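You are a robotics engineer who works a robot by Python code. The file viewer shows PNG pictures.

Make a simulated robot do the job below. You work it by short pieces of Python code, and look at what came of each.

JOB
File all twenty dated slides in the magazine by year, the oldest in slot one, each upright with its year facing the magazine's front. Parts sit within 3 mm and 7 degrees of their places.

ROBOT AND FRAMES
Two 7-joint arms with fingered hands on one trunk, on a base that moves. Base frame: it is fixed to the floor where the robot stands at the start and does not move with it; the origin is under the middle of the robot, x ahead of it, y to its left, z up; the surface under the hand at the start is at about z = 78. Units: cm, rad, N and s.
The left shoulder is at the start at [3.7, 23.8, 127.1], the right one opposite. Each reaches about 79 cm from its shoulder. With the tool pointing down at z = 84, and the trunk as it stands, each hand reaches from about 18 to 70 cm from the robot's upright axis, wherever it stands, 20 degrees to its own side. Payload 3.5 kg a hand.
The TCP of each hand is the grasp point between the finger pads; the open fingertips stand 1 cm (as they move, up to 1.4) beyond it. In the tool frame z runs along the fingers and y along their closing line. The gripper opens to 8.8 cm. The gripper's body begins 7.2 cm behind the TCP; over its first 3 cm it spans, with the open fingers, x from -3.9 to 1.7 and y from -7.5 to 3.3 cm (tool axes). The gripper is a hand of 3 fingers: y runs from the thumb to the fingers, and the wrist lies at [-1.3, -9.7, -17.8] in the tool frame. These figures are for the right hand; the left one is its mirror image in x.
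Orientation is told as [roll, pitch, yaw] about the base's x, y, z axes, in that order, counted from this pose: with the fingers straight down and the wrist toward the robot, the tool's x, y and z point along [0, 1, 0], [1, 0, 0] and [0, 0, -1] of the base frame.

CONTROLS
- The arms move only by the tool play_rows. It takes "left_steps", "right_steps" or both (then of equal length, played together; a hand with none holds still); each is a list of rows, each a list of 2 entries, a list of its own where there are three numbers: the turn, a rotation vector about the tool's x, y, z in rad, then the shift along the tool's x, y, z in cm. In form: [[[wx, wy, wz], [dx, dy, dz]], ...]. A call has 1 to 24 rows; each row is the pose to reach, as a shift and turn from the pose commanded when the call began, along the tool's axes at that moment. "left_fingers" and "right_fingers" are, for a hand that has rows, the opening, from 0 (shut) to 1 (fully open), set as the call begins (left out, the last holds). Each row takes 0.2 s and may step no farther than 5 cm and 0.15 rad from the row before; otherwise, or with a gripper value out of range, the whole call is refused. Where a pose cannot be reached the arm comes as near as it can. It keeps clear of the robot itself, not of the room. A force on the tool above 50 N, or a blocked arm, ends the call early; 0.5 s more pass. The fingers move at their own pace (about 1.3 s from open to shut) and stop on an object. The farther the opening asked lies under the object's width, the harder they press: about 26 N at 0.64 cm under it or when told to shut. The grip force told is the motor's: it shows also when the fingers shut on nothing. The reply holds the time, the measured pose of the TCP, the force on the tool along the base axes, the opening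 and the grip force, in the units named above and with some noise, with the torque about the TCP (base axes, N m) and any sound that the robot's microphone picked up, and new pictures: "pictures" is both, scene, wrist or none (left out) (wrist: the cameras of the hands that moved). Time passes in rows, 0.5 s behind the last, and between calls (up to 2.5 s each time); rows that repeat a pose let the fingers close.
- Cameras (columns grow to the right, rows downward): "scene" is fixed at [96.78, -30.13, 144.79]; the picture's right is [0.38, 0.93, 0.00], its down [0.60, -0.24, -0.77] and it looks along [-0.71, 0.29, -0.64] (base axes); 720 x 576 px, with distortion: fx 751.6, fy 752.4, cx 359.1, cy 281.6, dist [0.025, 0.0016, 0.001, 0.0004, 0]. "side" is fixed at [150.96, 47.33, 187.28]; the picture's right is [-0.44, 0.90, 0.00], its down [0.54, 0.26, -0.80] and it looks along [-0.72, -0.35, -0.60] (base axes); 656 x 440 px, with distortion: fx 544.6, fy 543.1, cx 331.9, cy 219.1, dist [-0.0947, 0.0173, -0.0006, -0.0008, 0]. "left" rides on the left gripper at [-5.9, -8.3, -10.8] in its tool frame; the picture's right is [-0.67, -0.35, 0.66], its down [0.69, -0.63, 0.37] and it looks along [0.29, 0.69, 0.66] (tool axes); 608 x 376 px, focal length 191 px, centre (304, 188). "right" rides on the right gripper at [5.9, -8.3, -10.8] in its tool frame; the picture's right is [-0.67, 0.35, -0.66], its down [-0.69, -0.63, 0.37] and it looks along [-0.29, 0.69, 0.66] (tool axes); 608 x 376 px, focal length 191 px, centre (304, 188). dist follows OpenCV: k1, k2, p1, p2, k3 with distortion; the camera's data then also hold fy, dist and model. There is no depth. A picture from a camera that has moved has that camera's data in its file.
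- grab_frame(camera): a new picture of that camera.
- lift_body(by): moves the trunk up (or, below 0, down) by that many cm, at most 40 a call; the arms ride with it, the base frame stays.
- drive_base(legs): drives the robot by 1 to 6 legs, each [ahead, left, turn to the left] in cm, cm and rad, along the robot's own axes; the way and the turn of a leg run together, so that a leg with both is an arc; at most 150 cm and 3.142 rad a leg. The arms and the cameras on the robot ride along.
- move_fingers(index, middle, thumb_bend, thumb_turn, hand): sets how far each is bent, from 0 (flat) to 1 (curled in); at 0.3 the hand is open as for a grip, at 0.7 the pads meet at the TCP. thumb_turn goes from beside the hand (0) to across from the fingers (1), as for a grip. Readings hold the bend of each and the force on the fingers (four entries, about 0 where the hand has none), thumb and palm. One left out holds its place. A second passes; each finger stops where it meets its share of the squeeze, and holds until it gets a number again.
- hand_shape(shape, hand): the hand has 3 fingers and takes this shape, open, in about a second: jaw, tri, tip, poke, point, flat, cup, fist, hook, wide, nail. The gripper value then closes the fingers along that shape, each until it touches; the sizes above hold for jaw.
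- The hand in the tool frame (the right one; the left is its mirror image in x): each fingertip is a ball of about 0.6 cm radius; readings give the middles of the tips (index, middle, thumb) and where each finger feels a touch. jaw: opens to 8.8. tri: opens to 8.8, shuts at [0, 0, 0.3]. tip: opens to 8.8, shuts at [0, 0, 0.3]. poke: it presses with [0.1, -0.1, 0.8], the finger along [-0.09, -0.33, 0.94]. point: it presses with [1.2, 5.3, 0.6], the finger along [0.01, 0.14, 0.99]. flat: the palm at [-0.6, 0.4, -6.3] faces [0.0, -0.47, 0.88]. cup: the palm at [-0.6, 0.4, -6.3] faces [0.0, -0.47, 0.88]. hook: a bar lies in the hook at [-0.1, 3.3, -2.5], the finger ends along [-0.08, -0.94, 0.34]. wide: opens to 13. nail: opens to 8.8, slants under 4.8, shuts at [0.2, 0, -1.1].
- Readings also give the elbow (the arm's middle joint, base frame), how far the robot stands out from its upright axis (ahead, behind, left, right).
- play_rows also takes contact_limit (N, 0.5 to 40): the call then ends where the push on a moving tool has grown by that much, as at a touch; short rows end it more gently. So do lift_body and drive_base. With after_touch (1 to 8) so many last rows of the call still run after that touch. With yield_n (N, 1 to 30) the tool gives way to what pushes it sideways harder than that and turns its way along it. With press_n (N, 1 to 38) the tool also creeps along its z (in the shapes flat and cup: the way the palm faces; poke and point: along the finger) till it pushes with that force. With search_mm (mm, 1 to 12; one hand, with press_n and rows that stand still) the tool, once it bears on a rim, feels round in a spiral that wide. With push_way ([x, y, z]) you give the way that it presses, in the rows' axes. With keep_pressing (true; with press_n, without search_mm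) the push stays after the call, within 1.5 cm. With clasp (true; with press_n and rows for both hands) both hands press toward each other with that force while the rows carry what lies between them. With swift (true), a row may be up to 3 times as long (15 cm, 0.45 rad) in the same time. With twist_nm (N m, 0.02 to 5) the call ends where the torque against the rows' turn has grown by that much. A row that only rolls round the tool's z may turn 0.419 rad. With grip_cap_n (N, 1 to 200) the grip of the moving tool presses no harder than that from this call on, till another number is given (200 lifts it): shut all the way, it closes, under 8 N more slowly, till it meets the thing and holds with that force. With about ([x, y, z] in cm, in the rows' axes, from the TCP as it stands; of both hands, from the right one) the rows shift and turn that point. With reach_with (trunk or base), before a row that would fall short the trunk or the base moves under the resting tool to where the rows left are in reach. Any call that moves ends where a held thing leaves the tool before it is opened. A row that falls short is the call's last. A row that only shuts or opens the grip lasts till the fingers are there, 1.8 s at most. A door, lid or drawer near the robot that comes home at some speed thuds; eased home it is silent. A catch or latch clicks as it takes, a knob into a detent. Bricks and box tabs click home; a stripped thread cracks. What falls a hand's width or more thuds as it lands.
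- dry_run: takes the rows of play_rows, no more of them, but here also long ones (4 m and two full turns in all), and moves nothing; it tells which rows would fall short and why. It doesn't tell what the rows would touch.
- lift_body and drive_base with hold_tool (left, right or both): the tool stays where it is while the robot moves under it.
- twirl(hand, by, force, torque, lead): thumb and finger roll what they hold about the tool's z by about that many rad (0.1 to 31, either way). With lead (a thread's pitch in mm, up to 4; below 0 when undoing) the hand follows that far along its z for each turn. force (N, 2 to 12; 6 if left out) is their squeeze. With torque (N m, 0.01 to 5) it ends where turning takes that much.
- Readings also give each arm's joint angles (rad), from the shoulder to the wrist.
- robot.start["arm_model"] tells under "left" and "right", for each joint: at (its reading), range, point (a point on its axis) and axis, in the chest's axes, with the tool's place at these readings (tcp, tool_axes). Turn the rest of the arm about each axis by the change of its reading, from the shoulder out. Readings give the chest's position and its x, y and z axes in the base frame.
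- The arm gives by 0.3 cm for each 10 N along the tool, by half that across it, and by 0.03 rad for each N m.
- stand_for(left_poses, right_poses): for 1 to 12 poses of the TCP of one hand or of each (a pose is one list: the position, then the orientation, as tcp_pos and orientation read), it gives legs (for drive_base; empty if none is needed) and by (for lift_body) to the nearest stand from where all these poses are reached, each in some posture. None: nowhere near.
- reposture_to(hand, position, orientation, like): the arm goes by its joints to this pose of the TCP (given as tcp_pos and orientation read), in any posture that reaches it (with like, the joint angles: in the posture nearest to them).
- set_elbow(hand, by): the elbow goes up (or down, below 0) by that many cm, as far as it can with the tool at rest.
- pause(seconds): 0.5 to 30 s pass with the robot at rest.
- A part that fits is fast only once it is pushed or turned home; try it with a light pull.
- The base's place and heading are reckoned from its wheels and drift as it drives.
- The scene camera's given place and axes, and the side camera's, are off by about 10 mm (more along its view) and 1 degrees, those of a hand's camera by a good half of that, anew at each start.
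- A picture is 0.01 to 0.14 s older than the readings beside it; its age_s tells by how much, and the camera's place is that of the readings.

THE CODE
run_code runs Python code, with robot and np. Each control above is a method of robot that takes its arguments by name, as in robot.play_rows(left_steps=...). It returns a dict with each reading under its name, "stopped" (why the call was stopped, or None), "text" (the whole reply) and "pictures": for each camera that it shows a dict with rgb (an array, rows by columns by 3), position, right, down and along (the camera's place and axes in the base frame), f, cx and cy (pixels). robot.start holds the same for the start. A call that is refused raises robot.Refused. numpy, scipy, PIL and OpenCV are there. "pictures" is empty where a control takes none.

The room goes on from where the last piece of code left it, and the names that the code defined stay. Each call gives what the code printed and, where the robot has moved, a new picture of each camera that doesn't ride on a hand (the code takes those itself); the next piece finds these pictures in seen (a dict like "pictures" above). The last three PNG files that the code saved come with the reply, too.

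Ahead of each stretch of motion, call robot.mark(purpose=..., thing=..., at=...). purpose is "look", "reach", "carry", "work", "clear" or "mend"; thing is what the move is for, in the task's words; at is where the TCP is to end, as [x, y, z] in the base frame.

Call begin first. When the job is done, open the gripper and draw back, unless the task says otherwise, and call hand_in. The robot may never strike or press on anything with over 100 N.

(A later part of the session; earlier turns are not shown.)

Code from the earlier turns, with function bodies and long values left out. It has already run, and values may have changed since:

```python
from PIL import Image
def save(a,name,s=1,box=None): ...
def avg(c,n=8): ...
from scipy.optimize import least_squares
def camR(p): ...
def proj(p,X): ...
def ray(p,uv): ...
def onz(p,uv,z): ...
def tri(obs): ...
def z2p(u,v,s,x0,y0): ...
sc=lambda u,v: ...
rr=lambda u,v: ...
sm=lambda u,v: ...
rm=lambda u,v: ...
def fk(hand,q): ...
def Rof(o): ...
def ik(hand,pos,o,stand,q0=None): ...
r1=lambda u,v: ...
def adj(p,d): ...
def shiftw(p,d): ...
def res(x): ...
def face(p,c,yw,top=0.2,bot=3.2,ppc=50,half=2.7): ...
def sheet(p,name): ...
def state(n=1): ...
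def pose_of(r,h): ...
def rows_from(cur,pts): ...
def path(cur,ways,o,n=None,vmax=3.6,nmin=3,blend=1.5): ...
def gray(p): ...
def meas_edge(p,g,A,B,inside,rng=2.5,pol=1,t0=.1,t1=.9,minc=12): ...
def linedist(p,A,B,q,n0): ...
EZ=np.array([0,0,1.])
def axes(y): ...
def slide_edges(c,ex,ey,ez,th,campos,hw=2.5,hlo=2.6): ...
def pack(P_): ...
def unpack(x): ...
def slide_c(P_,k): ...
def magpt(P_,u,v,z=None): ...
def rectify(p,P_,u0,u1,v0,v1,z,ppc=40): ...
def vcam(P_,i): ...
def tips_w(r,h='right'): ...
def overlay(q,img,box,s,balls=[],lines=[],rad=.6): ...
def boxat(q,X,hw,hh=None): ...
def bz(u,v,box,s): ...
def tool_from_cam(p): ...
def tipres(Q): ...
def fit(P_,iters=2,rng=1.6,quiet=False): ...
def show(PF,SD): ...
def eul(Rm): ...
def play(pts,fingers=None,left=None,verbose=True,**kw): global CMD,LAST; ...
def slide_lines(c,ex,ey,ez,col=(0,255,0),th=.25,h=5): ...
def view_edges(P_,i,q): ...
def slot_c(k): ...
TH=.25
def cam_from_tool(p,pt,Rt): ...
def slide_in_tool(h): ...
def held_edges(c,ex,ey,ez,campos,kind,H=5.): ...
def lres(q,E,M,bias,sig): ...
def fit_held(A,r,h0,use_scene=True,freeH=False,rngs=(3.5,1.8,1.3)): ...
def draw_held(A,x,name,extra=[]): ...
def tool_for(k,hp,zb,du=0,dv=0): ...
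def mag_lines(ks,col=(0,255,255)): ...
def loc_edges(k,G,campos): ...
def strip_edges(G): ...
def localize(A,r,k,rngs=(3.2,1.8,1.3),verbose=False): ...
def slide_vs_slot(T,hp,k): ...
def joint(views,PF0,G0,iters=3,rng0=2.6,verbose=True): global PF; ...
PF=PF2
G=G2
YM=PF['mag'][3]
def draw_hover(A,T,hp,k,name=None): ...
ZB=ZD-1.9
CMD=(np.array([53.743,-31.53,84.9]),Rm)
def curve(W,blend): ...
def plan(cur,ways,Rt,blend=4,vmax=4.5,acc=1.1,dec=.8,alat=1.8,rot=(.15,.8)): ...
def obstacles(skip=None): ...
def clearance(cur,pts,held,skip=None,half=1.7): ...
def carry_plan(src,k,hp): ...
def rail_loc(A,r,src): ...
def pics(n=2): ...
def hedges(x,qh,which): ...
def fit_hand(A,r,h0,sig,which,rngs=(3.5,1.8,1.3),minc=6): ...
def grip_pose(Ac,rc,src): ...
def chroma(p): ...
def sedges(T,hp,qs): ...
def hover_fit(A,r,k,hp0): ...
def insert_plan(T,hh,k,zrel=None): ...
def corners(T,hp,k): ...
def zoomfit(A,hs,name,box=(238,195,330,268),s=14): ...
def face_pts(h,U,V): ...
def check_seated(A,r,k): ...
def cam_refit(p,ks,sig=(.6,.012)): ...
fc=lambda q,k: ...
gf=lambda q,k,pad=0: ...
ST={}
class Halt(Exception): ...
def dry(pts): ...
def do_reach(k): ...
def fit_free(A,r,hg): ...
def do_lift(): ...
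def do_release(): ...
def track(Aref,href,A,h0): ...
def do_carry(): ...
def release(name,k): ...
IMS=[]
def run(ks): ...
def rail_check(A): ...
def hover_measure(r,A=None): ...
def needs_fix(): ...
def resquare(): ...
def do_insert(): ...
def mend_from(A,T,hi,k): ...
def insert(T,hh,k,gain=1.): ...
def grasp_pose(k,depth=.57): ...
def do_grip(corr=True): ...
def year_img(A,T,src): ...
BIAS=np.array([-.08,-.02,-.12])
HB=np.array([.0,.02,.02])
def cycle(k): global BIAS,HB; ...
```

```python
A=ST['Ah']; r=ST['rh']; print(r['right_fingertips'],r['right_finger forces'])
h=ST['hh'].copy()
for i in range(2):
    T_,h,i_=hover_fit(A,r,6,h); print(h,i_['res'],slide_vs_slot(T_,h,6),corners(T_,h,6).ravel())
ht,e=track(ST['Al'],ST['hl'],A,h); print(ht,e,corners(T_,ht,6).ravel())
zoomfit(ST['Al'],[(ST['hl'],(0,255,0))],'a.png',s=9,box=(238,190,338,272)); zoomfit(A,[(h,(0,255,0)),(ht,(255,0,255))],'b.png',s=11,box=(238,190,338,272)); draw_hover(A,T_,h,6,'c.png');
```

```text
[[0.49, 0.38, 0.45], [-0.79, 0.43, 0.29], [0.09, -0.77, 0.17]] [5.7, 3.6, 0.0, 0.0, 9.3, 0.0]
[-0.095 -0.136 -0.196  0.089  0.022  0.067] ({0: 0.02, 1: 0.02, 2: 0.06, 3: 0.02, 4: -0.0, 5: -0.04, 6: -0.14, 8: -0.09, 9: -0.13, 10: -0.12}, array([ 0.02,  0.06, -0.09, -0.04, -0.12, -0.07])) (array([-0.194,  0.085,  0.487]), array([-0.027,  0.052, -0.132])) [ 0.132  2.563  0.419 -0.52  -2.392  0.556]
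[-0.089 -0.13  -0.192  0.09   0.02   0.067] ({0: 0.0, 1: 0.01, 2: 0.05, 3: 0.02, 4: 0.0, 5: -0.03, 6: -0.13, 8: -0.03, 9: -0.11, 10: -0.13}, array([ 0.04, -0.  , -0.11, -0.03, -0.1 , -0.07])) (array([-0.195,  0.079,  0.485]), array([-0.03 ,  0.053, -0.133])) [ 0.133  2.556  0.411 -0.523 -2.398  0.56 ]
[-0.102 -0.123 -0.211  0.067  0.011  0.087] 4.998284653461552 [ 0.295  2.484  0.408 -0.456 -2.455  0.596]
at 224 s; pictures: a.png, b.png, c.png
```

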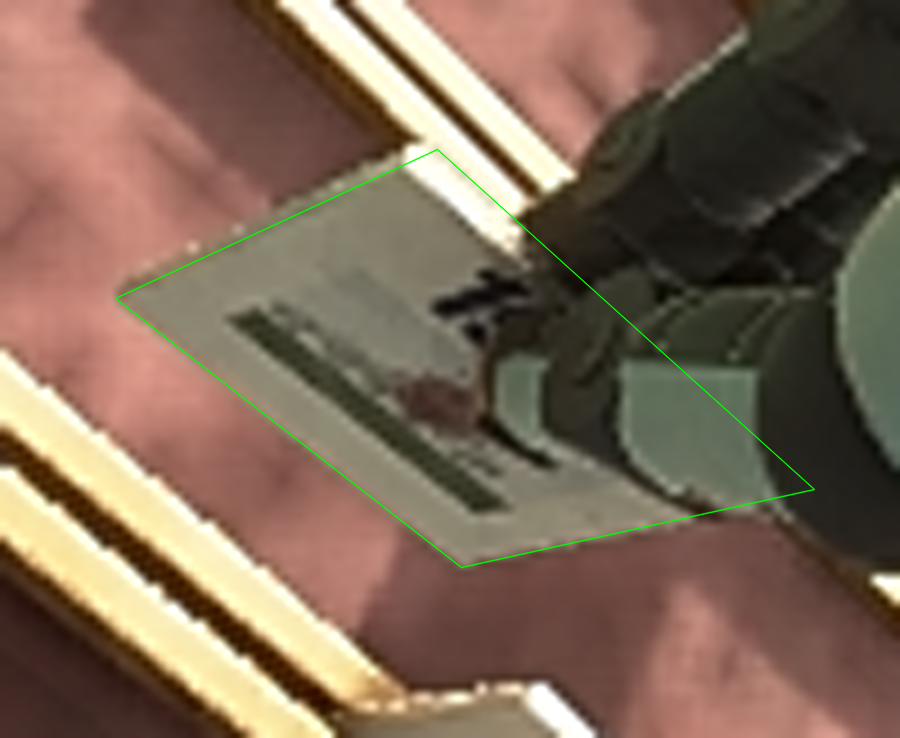

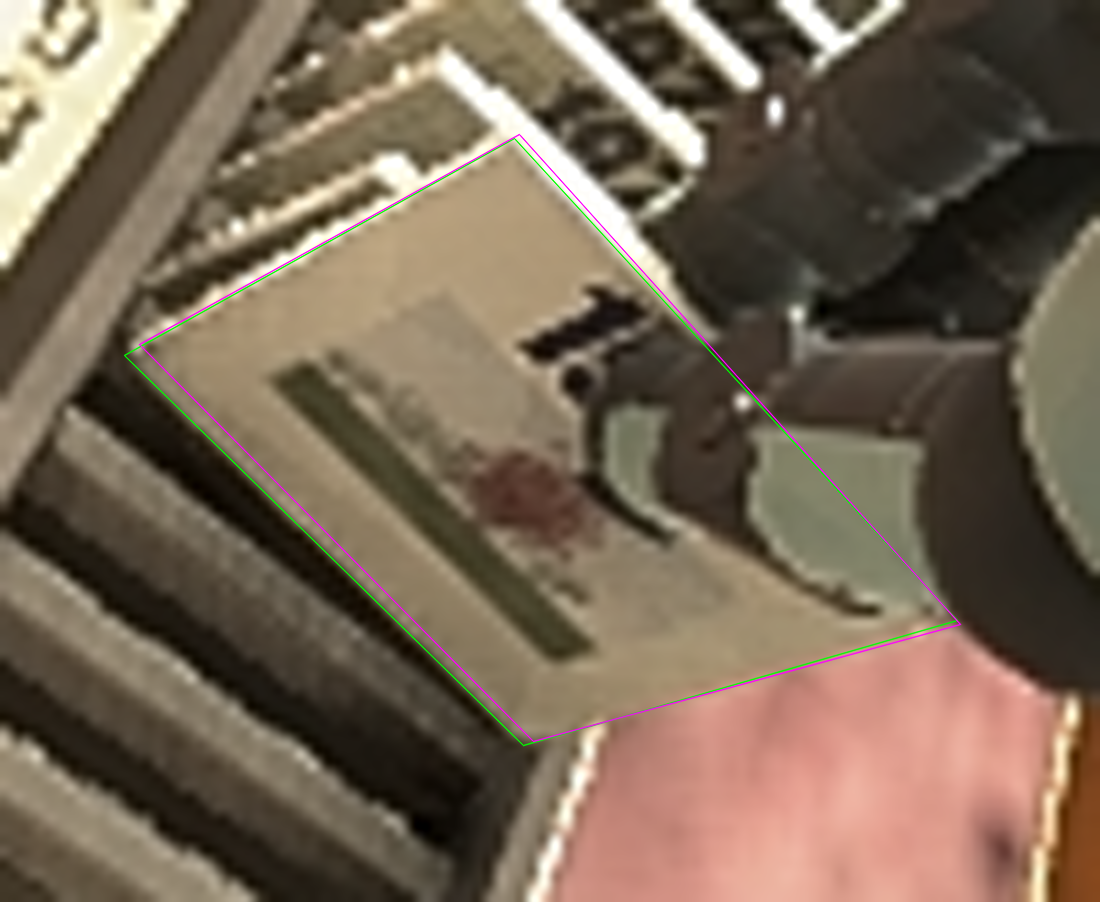

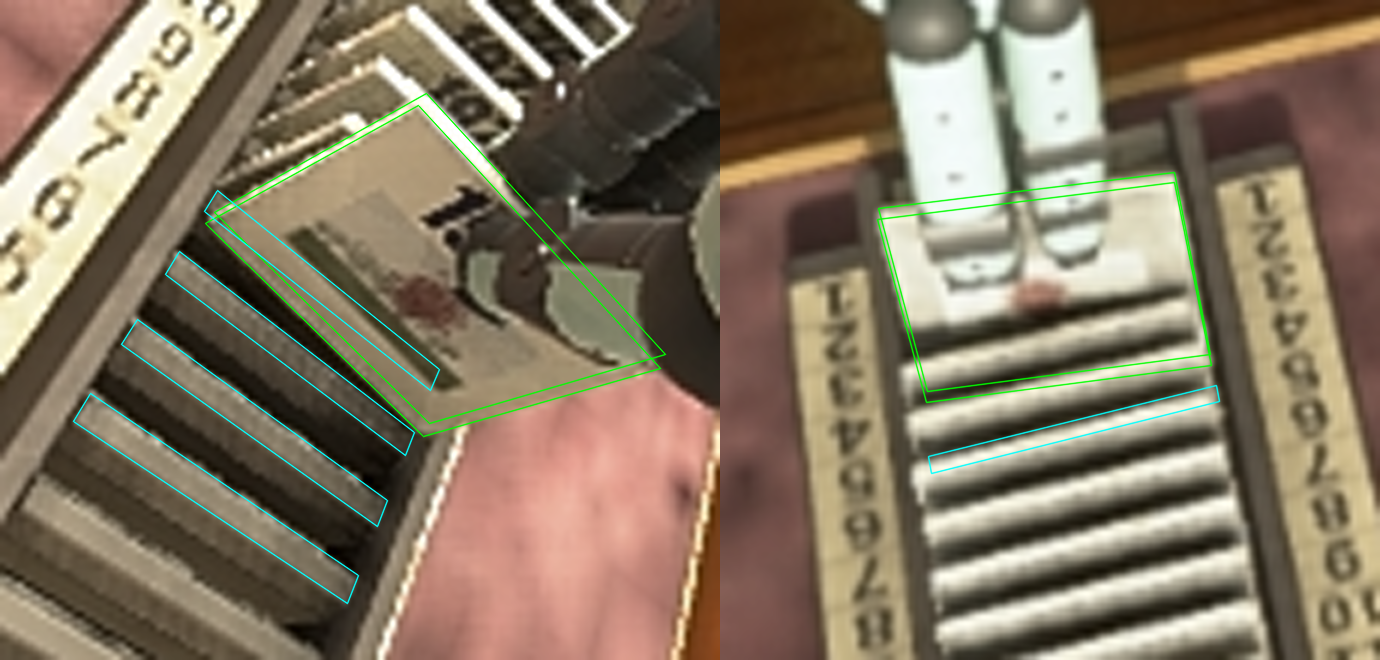

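```python
d_,da_=slide_vs_slot(T_,h,6); ST.update(T=T_,hh=h,d=d_,da=da_)
del IMS[:]
try:
    do_insert(); do_release(); IMS.append(ST['im']); cycle(5)
except Halt as e: print('HALT',e); A=pics(); save(A['right']['rgb'],'h.png',7,(190,140,370,310))
if IMS: Image.fromarray(np.vstack(IMS)).save('s.png')
```

```text
hover d [ 0.004 -0.027  0.777] da [-0.004 -0.    -0.006] moved 0.01 agree 0.03 e 1.7 loc 51 51 0.18 [0.046 0.075 0.001] T-cmd [-0.049  0.016  0.098]
  in [ 0.021 -0.008 -0.831] want -0.82 None [0.1, 0.0, -0.7]
  corners [ 0.038  2.447 -0.851  0.021 -2.553 -0.799]
  seated [-0.29   0.121] [-0.15   0.061]
5 slide 1967 reach rows 15 err [-0.063  0.066 -0.052] n 4 elbow [12.3, -13.18, 93.55] F [-0.4, 0.0, -0.2]
  grip 234.5 [[0.39, 0.51, 0.31], [-0.86, 0.64, 0.29], [-0.01, -0.51, 0.15]] [6.2, 3.2, 0.0, 0.0, 9.2, 0.1] 0.02
  hg [-0.225 -0.052 -0.338  0.038  0.     0.063] {0: -0.1, 1: 0.13, 6: -0.14, 8: 0.12, 9: -0.29}
  hl [-0.218  0.021 -0.321  0.039  0.009  0.002] {0: 0.05, 1: -0.03, 2: 0.0, 3: 0.01, 4: -0.0, 5: -0.04, 6: -0.05, 7: 0.03, 8: 0.08, 9: 0.02, 10: -0.16}
  carry rows 14 [(0.49, 'mag'), (0.87, 6), (2.07, 7)] elbow [-3.37, -29.53, 102.08]
  hover d [-0.106 -0.012  0.676] da [-0.005  0.013 -0.003] moved 0.06 agree 0.04 e 1.6 loc 46 46 0.21 [-0.001 -0.025  0.015] T-cmd [-0.14   0.052 -0.002]
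  in [ 0.039 -0.014 -0.618] want -0.67 None [0.5, -0.3, 0.1]
  corners [ 0.05   2.473 -0.634  0.025 -2.526 -0.6  ]
  seated [-0.498 -0.285] [-0.467 -0.162]
at 243 s; pictures: scene, side, s.png
```

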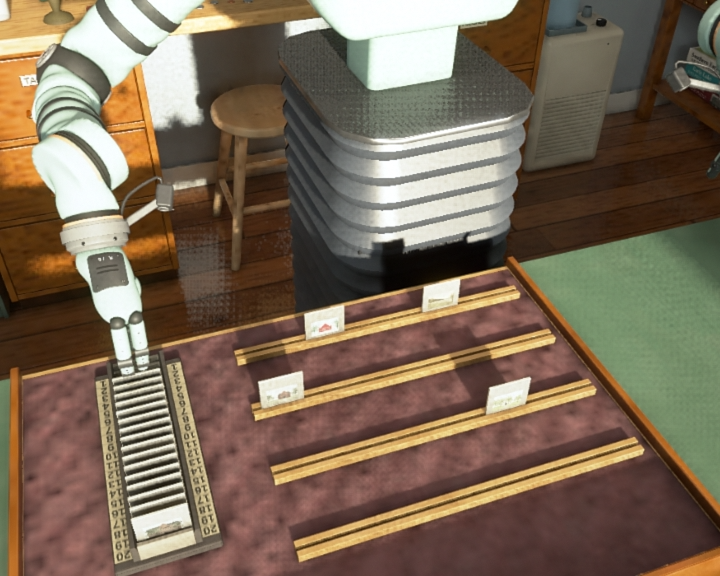

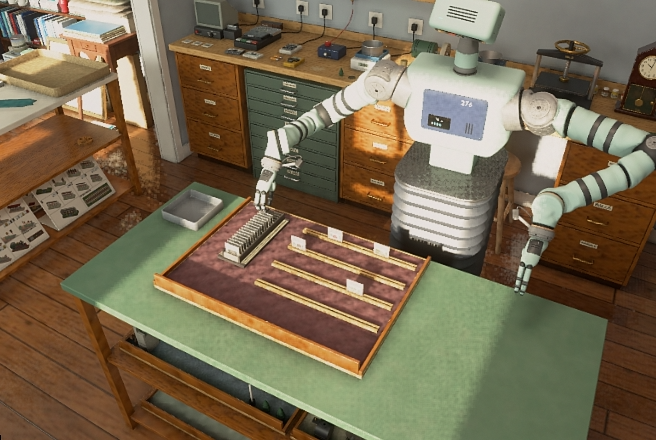

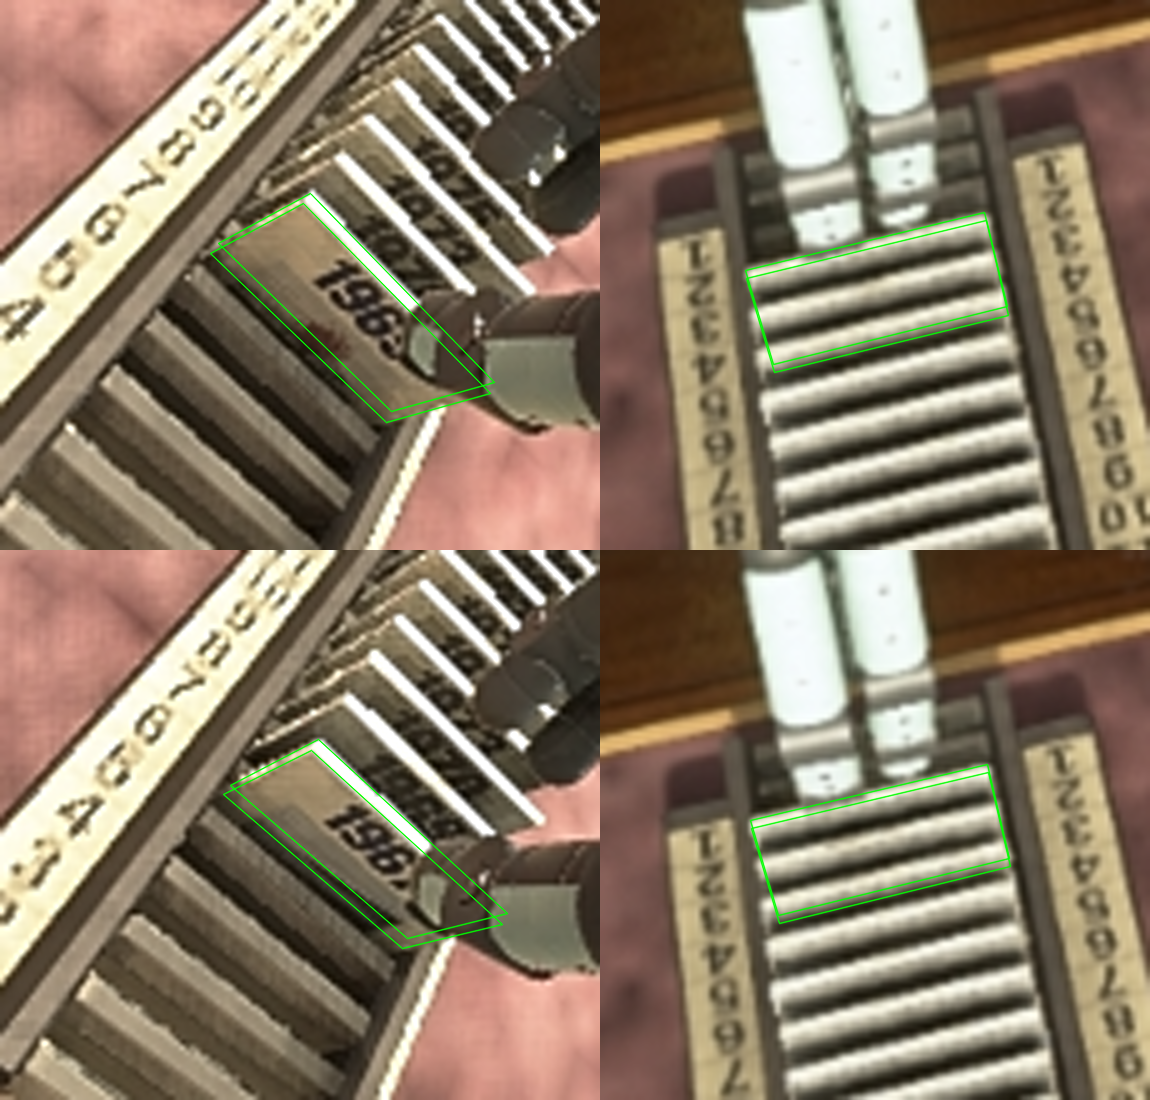

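```python
A=ST['Ah']; r=ST['rh']; T5,i5=localize(A,r,5); q=cam_from_tool(A['right'],*T5)
E=loc_edges(5,G,q['position']); M=[meas_edge(q,gray(A['right']),*e[:3],rng=2.5,t0=0,t1=1,minc=6) for e in E]
print([(e[3],round(float(v),2)) for e,v in zip([e for e,m_ in zip(E,M) if m_ is not None],lres(q,E,M,np.array([min(.35,m_[1]/250) for m_ in M if m_ is not None]),1))])
e=E[-1]; m_=M[-1]; du=least_squares(lambda x:lres(q,[(e[0]+x[0]*axes(YM)[0],e[1]+x[0]*axes(YM)[0])],[m_],min(.35,m_[1]/250),1),[0.]).x[0]; print('u0 shift',du); G['u0']+=du
for k_ in(5,3,2,1):
    T_,i_=localize(A,r,k_); print(k_,T_[0]-T5[0],eul(T_[1])-eul(T5[1]),i_['n'],i_['sd'])
run([4,3])
```

```text
[(('n', 0), 0.19), (('n', 0), 0.37), (('n', 0), 0.38), (('e', 0, -1), -0.11), (('e', 0, 1), 0.04), (('n', 1), -0.12), (('f', 1), 0.4), (('n', 1), 0.12), (('f', 1), 0.42), (('n', 1), 0.13), (('f', 1), 0.48), (('e', 1, -1), -0.1), (('e', 1, 1), -0.02), (('n', 2), 0.01), (('f', 2), 0.44), (('n', 2), 0.28), (('f', 2), 0.2), (('n', 2), 0.24), (('f', 2), 0.24), (('e', 2, -1), -0.15), (('e', 2, 1), 0.11), (('n', 3), 0.03), (('f', 3), 0.3), (('n', 3), 0.3), (('f', 3), 0.29), (('n', 3), 0.36), (('f', 3), 0.23), (('e', 3, -1), -0.13), (('e', 3, 1), 0.07), (('n', 4), 0.02), (('f', 4), 0.3), (('n', 4), 0.73), (('f', 4), 0.22), (('n', 4), 0.58), (('f', 4), 0.23), (('e', 4, -1), -0.0), (('e', 4, 1), 0.07), (('lo',), -0.02), (('li',), 0.26), (('lo',), -0.03), (('li',), 0.24), (('lo',), -0.04), (('li',), 0.21), (('lo',), 0.02), (('li',), 0.21), (('l0',), 1.1)]
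u0 shift 0.07126234866849923
5 [ 0.001 -0.003 -0.002] [ 0. -0. -0.] 46 [0.021 0.022 0.031]
3 [ 0.005 -0.013 -0.012] [ 0.001  0.001 -0.001] 30 [0.021 0.022 0.038]
2 [ 0.001 -0.018 -0.01 ] [ 0.001  0.001 -0.001] 22 [0.021 0.022 0.043]
1 [-0.01  -0.027 -0.019] [ 0.002  0.001 -0.002] 14 [0.021 0.023 0.049]
4 slide 1964 reach rows 16 err [-0.017  0.03  -0.021] n 3 elbow [18.32, -10.88, 95.91] F [-0.7, 0.0, 0.0]
  grip 249.2 [[0.45, 0.43, 0.44], [-0.9, 0.67, 0.23], [-0.03, -0.43, 0.2]] [6.6, 2.6, 0.1, 0.0, 9.2, 0.0] 0.01
  hg [-0.432  0.006 -0.272 -0.004 -0.002  0.019] {0: -0.02, 1: 0.06, 8: 0.05}
  hl [-0.262  0.03  -0.284  0.054 -0.002 -0.022] {0: 0.01, 1: -0.03, 2: 0.04, 3: 0.02, 4: -0.01, 5: -0.05, 6: -0.03, 7: 0.01, 8: -0.13, 9: -0.02}
  carry rows 15 [(0.6, 'mag'), (0.65, 5), (1.4, (1, 0))] elbow [-4.3, -27.75, 100.42]
  hover d [-0.076 -0.087  0.704] da [-0.009  0.013  0.005] moved 0.08 agree 0.08 e 1.6 loc 40 41 0.20 [-0.028  0.033  0.025] T-cmd [-0.149  0.003 -0.042]
  in [ 0.036  0.021 -0.705] want -0.70 None [0.0, 0.0, 0.0]
  corners [ 0.025  2.518 -0.727  0.049 -2.481 -0.682]
  seated [-0.299 -0.269] [-0.119  0.033]
3 slide 1962 reach rows 12 err [-0.052  0.061  0.034] n 4 elbow [-3.25, -19.54, 94.23] F [-0.4, -0.6, 0.1]
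  grip 263.8 [[0.46, 0.31, 0.42], [-0.87, 0.5, 0.28], [0.0, -0.67, 0.29]] [10.2, 1.2, 0.0, 0.0, 11.1, 0.0] 0.01
  hg [-0.302 -0.223 -0.118  0.009  0.001  0.038] {0: -0.25, 1: 0.38, 6: -0.11, 8: 0.22, 9: -0.46}
  hl [-0.329 -0.101 -0.116  0.038  0.015 -0.223] {0: -0.04, 1: 0.02, 2: 0.02, 3: -0.1, 4: 0.04, 5: -0.01, 6: -0.02, 7: 0.06, 8: 0.38, 9: -0.23, 10: 0.0}
  carry rows 11 [(0.62, 4), (0.82, 'mag'), (1.81, 5)] elbow [-4.62, -25.11, 98.24]
  hover d [ 0.029 -0.201  0.741] da [-0.008 -0.001 -0.009] moved 0.04 agree 0.06 e 2.0 loc 29 30 0.18 [-0.083 -0.056  0.106] T-cmd [-0.139 -0.143 -0.026]
  hover d [ 0.068 -0.069  0.576] da [-0.01  -0.002 -0.014] moved 0.01 agree 0.04 e 2.1 loc 28 30 0.18 [-0.042  0.018  0.113] T-cmd [-0.09  -0.132 -0.04 ]
  in [ 0.012  0.019 -0.868] want -0.91 None [0.5, -0.2, 0.0]
  corners [ 0.021  2.494 -0.91  -0.064 -2.504 -0.836]
  seated [-0.521 -0.402] [-0.178 -0.262]
at 273 s; pictures: scene, side, s.png
```

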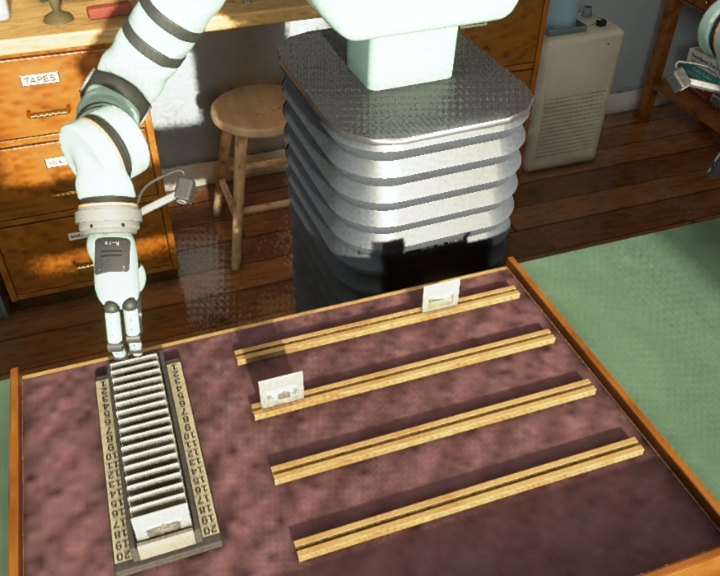

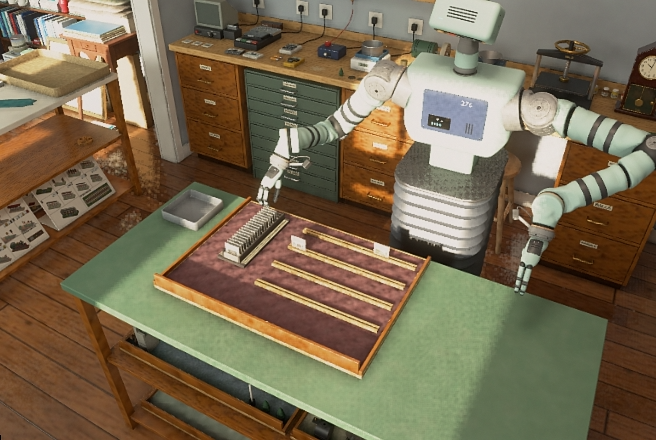

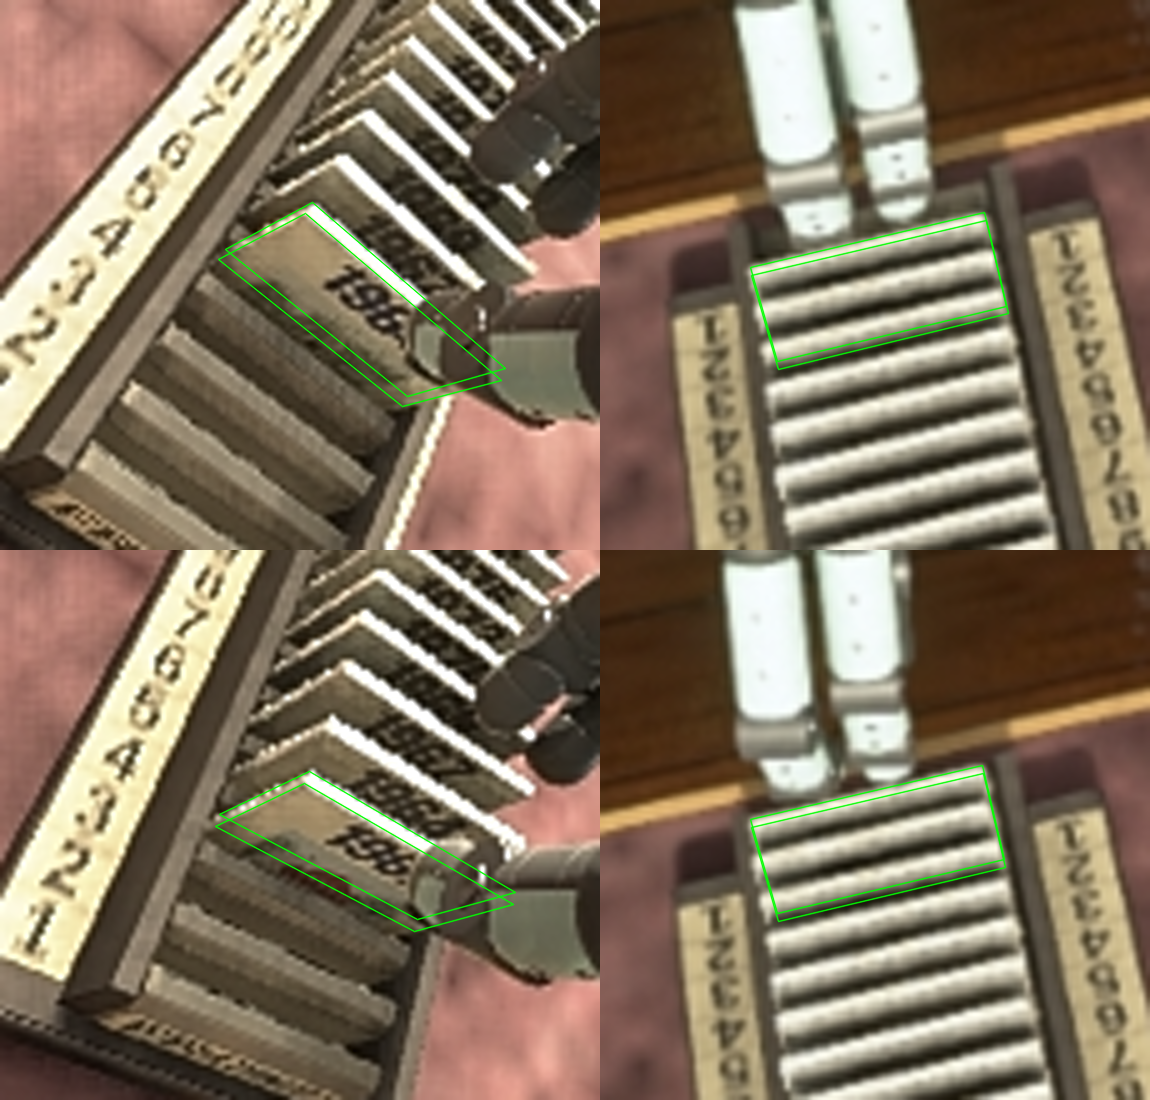

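```python
BIAS[2]+=.04; HB=np.array([-.14,-.02,-.02])
run([2,1])
```

```text
2 slide 1961 reach rows 15 err [ 0.048  0.021 -0.179] n 4 elbow [4.71, -13.46, 91.96] F [0.1, 0.3, 0.8]
  grip 277.7 [[0.51, 0.16, 0.29], [-0.81, 0.34, 0.33], [-0.01, -0.76, 0.22]] [8.0, 2.1, 0.1, 0.0, 9.7, 0.0] 0.0
  hg [-0.287 -0.275 -0.114 -0.009 -0.001  0.017] {0: -0.0, 1: 0.06, 6: 0.01}
  hl [-0.288 -0.239 -0.118  0.04   0.022 -0.049] {0: -0.03, 2: 0.12, 3: 0.0, 4: -0.13, 5: -0.03, 6: -0.15, 7: 0.07, 8: 0.21, 9: 0.03, 10: -0.6}
  carry rows 14 [(0.55, 3), (0.84, 'mag'), (1.75, 4)] elbow [-7.0, -30.66, 104.89]
  hover d [-0.073  0.134  0.825] da [0.003 0.024 0.023] moved 0.15 agree 0.05 e 1.6 loc 22 25 0.18 [ 0.035 -0.056  0.002] T-cmd [-0.106  0.071  0.05 ]
  in [ 0.08   0.013 -0.932] want -0.91 None [0.8, 0.7, 0.1]
  corners [-0.003  2.491 -0.933  0.054 -2.509 -0.929]
  seated [-0.634 -0.518] [-0.334 -0.256]
1 slide 1958 reach rows 10 err [-0.039  0.172  0.187] n 4 elbow [4.43, -26.9, 98.52] F [0.4, 0.6, 0.8]
  grip 291.0 [[0.45, 0.31, 0.37], [-0.87, 0.48, 0.26], [-0.03, -0.71, 0.29]] [10.1, 1.3, 0.0, 0.0, 11.2, 0.0] 0.0
  hg [-0.265 -0.206 -0.226  0.001 -0.001  0.028] {0: -0.18, 1: 0.28, 6: -0.06, 8: 0.07, 9: -0.14}
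  hl [-0.244 -0.14  -0.213  0.019  0.017 -0.211] {0: 0.05, 1: -0.06, 2: 0.09, 3: -0.03, 4: -0.02, 5: -0.09, 6: -0.16, 7: 0.12, 8: 0.25, 9: -0.12, 10: -0.22}
  carry rows 10 [(0.6, 2), (0.7, 'mag'), (1.58, 3)] elbow [-7.8, -29.56, 103.12]
  hover d [-0.183 -0.11   0.873] da [-0.025  0.01  -0.036] moved 0.12 agree 0.06 e 1.8 loc 15 17 0.13 [ 0.012 -0.076  0.162] T-cmd [-0.267  0.079  0.109]
  in [ 0.029 -0.001 -0.852] want -0.79 None [-0.2, -0.1, 0.6]
  corners [ 0.058  2.475 -0.936 -0.095 -2.521 -0.794]
  seated [-0.331 -0.245] [-0.057 -0.308]
at 299 s; pictures: scene, side, s.png
```

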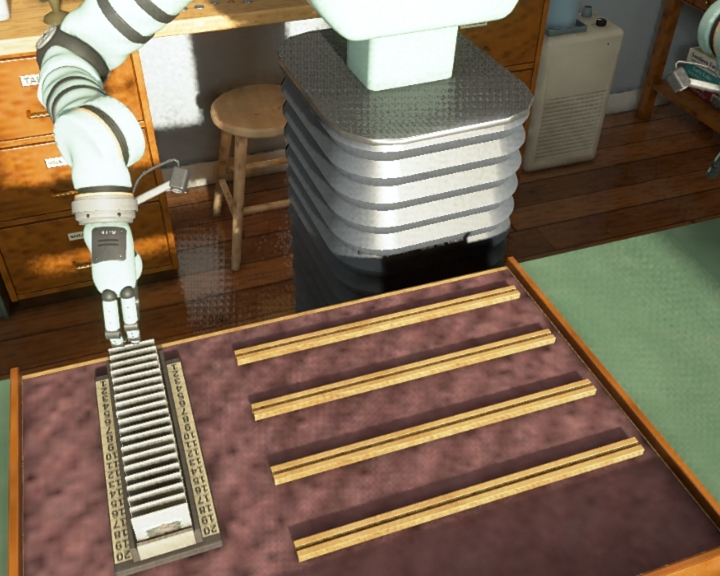

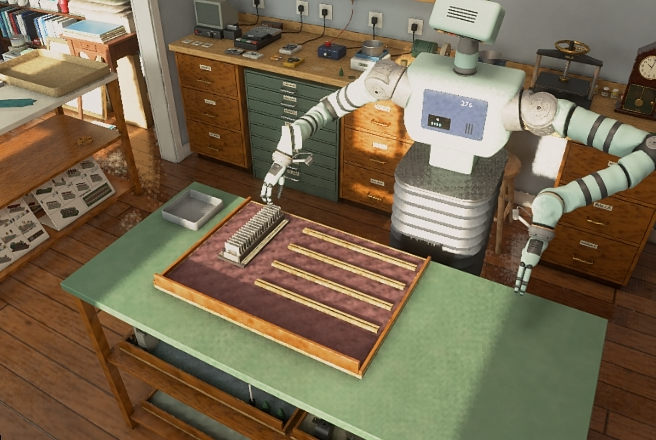

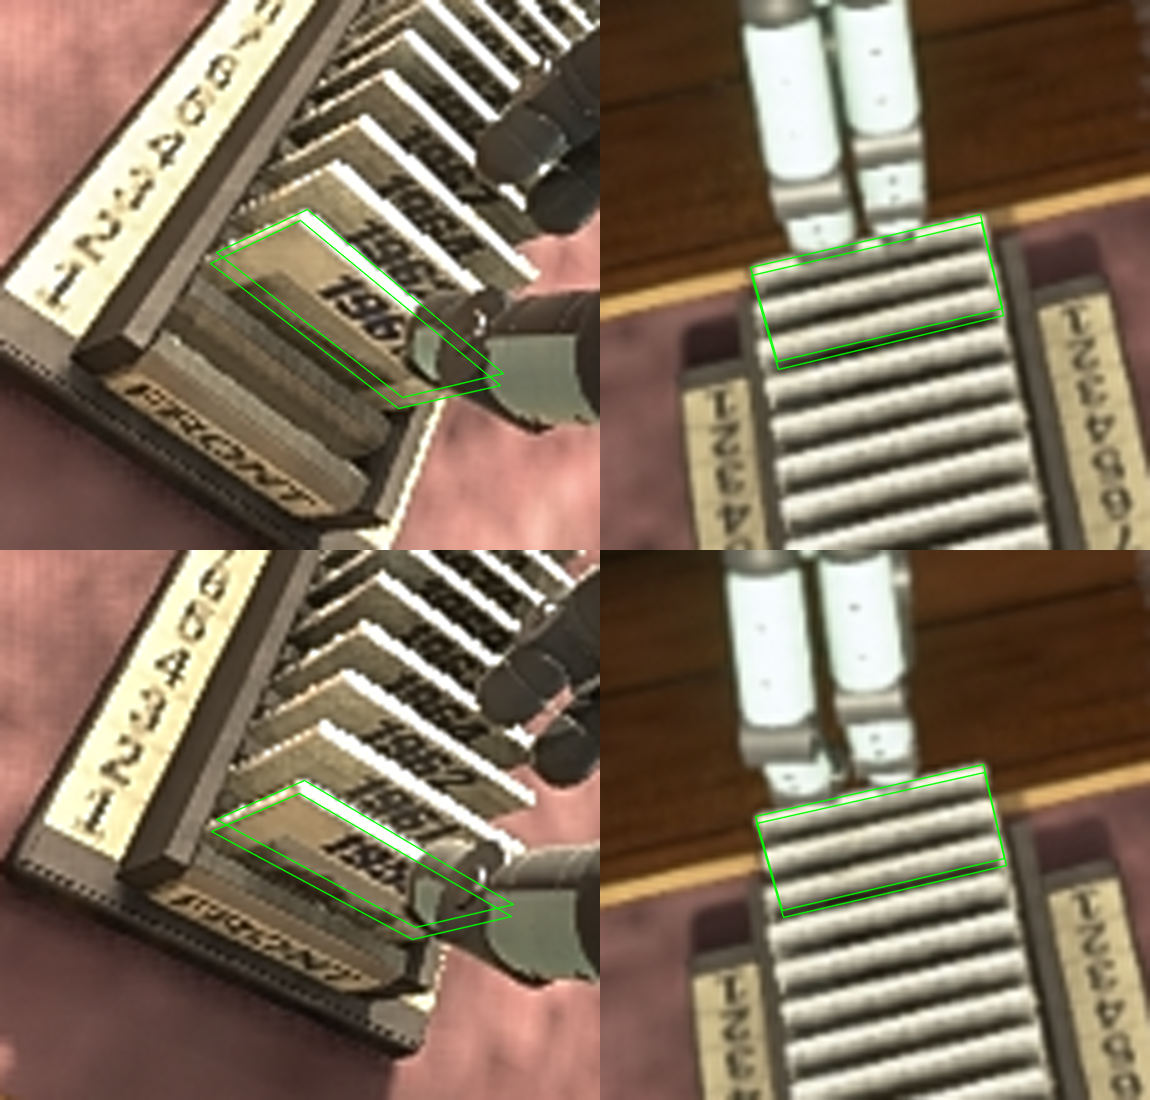

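```python
tgt=np.array([28.5,-34,98.]); pts=plan(CMD,[CMD[0]+[0,0,4],tgt],Rof([0,0,-.1])); dry(pts)
robot.mark(purpose='clear',thing='magazine',at=tgt.tolist())
r=play(pts,fingers=1.0); AF={c:avg(c,6) for c in ['scene','right','side']}
qs=adj(AF['scene'],PF['ds']); T,info=localize(AF,r,1); print(info); qh=cam_from_tool(AF['right'],*T); ex,ey=axes(YM)
L=[]; out=[]
for k in range(1,21):
    c=slot_c(k); c[2]=ZB+5; L.append((np.array([c-2.5*ey-TH/2*ex,c+2.5*ey-TH/2*ex]),(0,255,0)))
    E=[(c-TH/2*ex+a*ey,c-TH/2*ex+(a+1.6)*ey,c-EZ) for a in(-2.2,.6)]
    M=[meas_edge(qs,gray(AF['scene']),*e,rng=3,t0=0,t1=1,minc=8) for e in E]; out.append((k,np.round(lres(qs,E,M,0,1),2).tolist()))
print(out); print('px per mm of height',np.linalg.norm(np.diff(proj(qs,[c,c+.1*EZ]),axis=0)))
Image.fromarray(overlay(qs,AF['scene']['rgb'],(85,325,235,576),5,[],L)).save('a.png')
b=boxat(qh,slot_c(8)+[0,0,2],75,85); save(AF['right']['rgb'],'b.png',7,b); save(AF['side']['rgb'],'c.png',9,(210,195,300,275))
```

```text
t 300.5 stop None tcp [28.51, -33.86, 98.07] err [0.01 0.14 0.07] ori [-0.006, -0.001, -0.1] F [0.0, -0.4, -0.4] w 8.22 gf 0.2
{'d': array([ 0.011, -0.025,  0.025, -0.001,  0.   ,  0.   ]), 'n': 14, 'N': 17, 'med': 0.18705102368127785, 'sd': array([0.053, 0.048, 0.079])}
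[(1, [-0.23, -0.32]), (2, [-0.38, -0.31]), (3, [-0.29, -0.32]), (4, [-0.55, -0.46]), (5, [-0.29, -0.14]), (6, [-0.24, -0.09]), (7, [-0.3, -0.25]), (8, [-0.48, -0.46]), (9, [-0.19, -0.32]), (10, [-0.18, -0.14]), (11, [0.01, -0.06]), (12, [-0.34, -0.09]), (13, [-0.28, -0.25]), (14, [-0.08, -0.06]), (15, [-0.2, -0.38]), (16, [-0.04, -0.04]), (17, [-0.5, -0.48]), (18, [-0.01, -0.18]), (19, [-0.15, -0.14]), (20, [-0.36, -0.43])]
px per mm of height 0.666863606430647
at 307 s; pictures: scene, side, a.png, b.png, c.png
```

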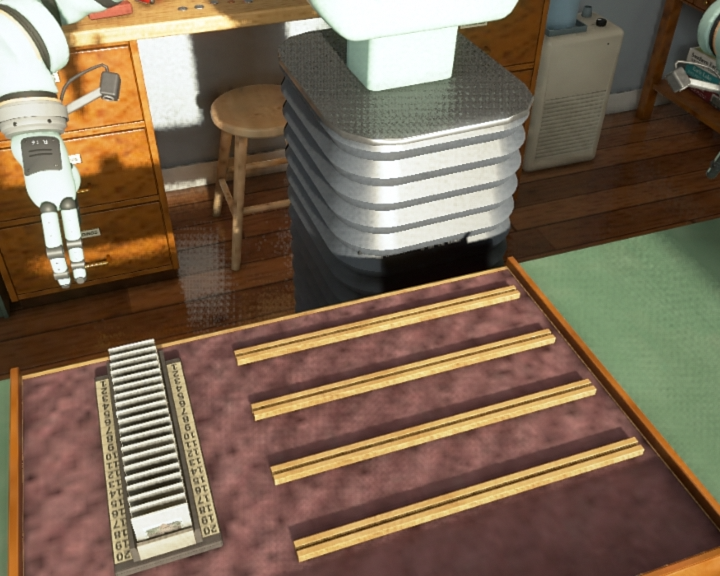

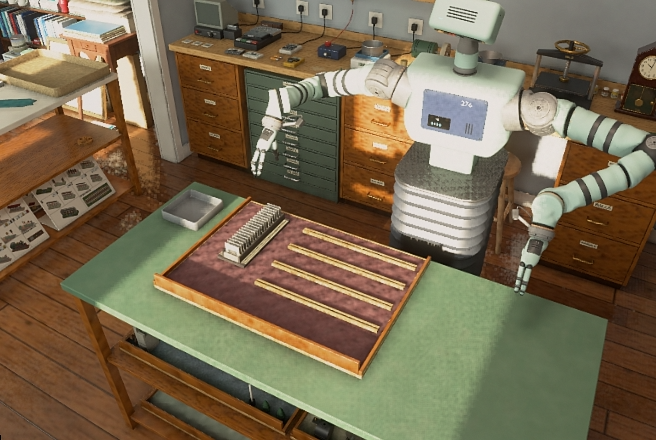

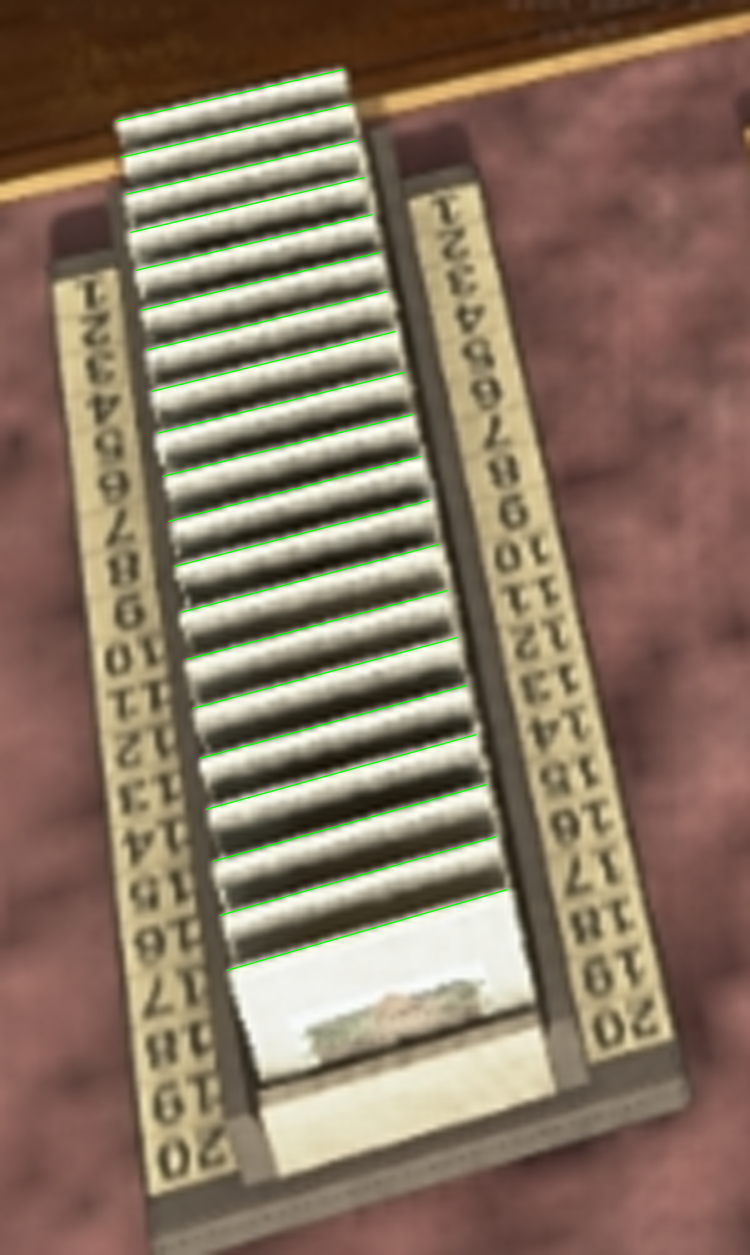

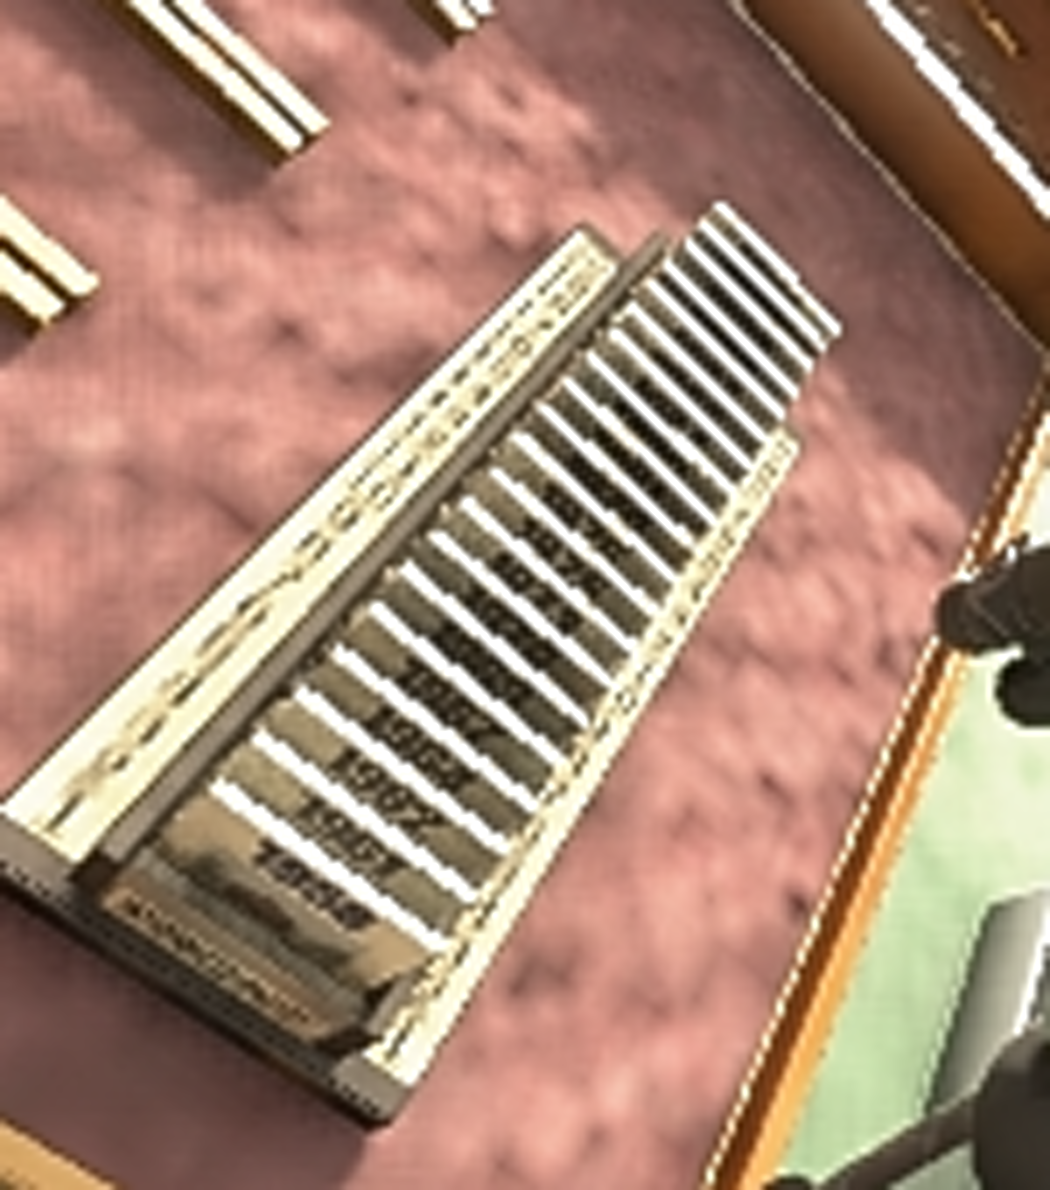

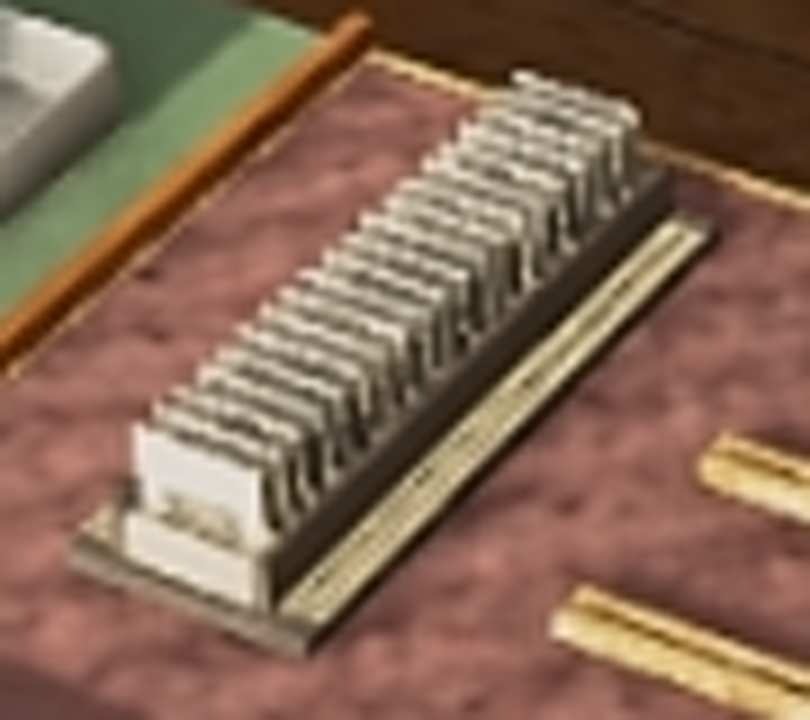

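Request:
hand_in()

```text
Handed in.
```

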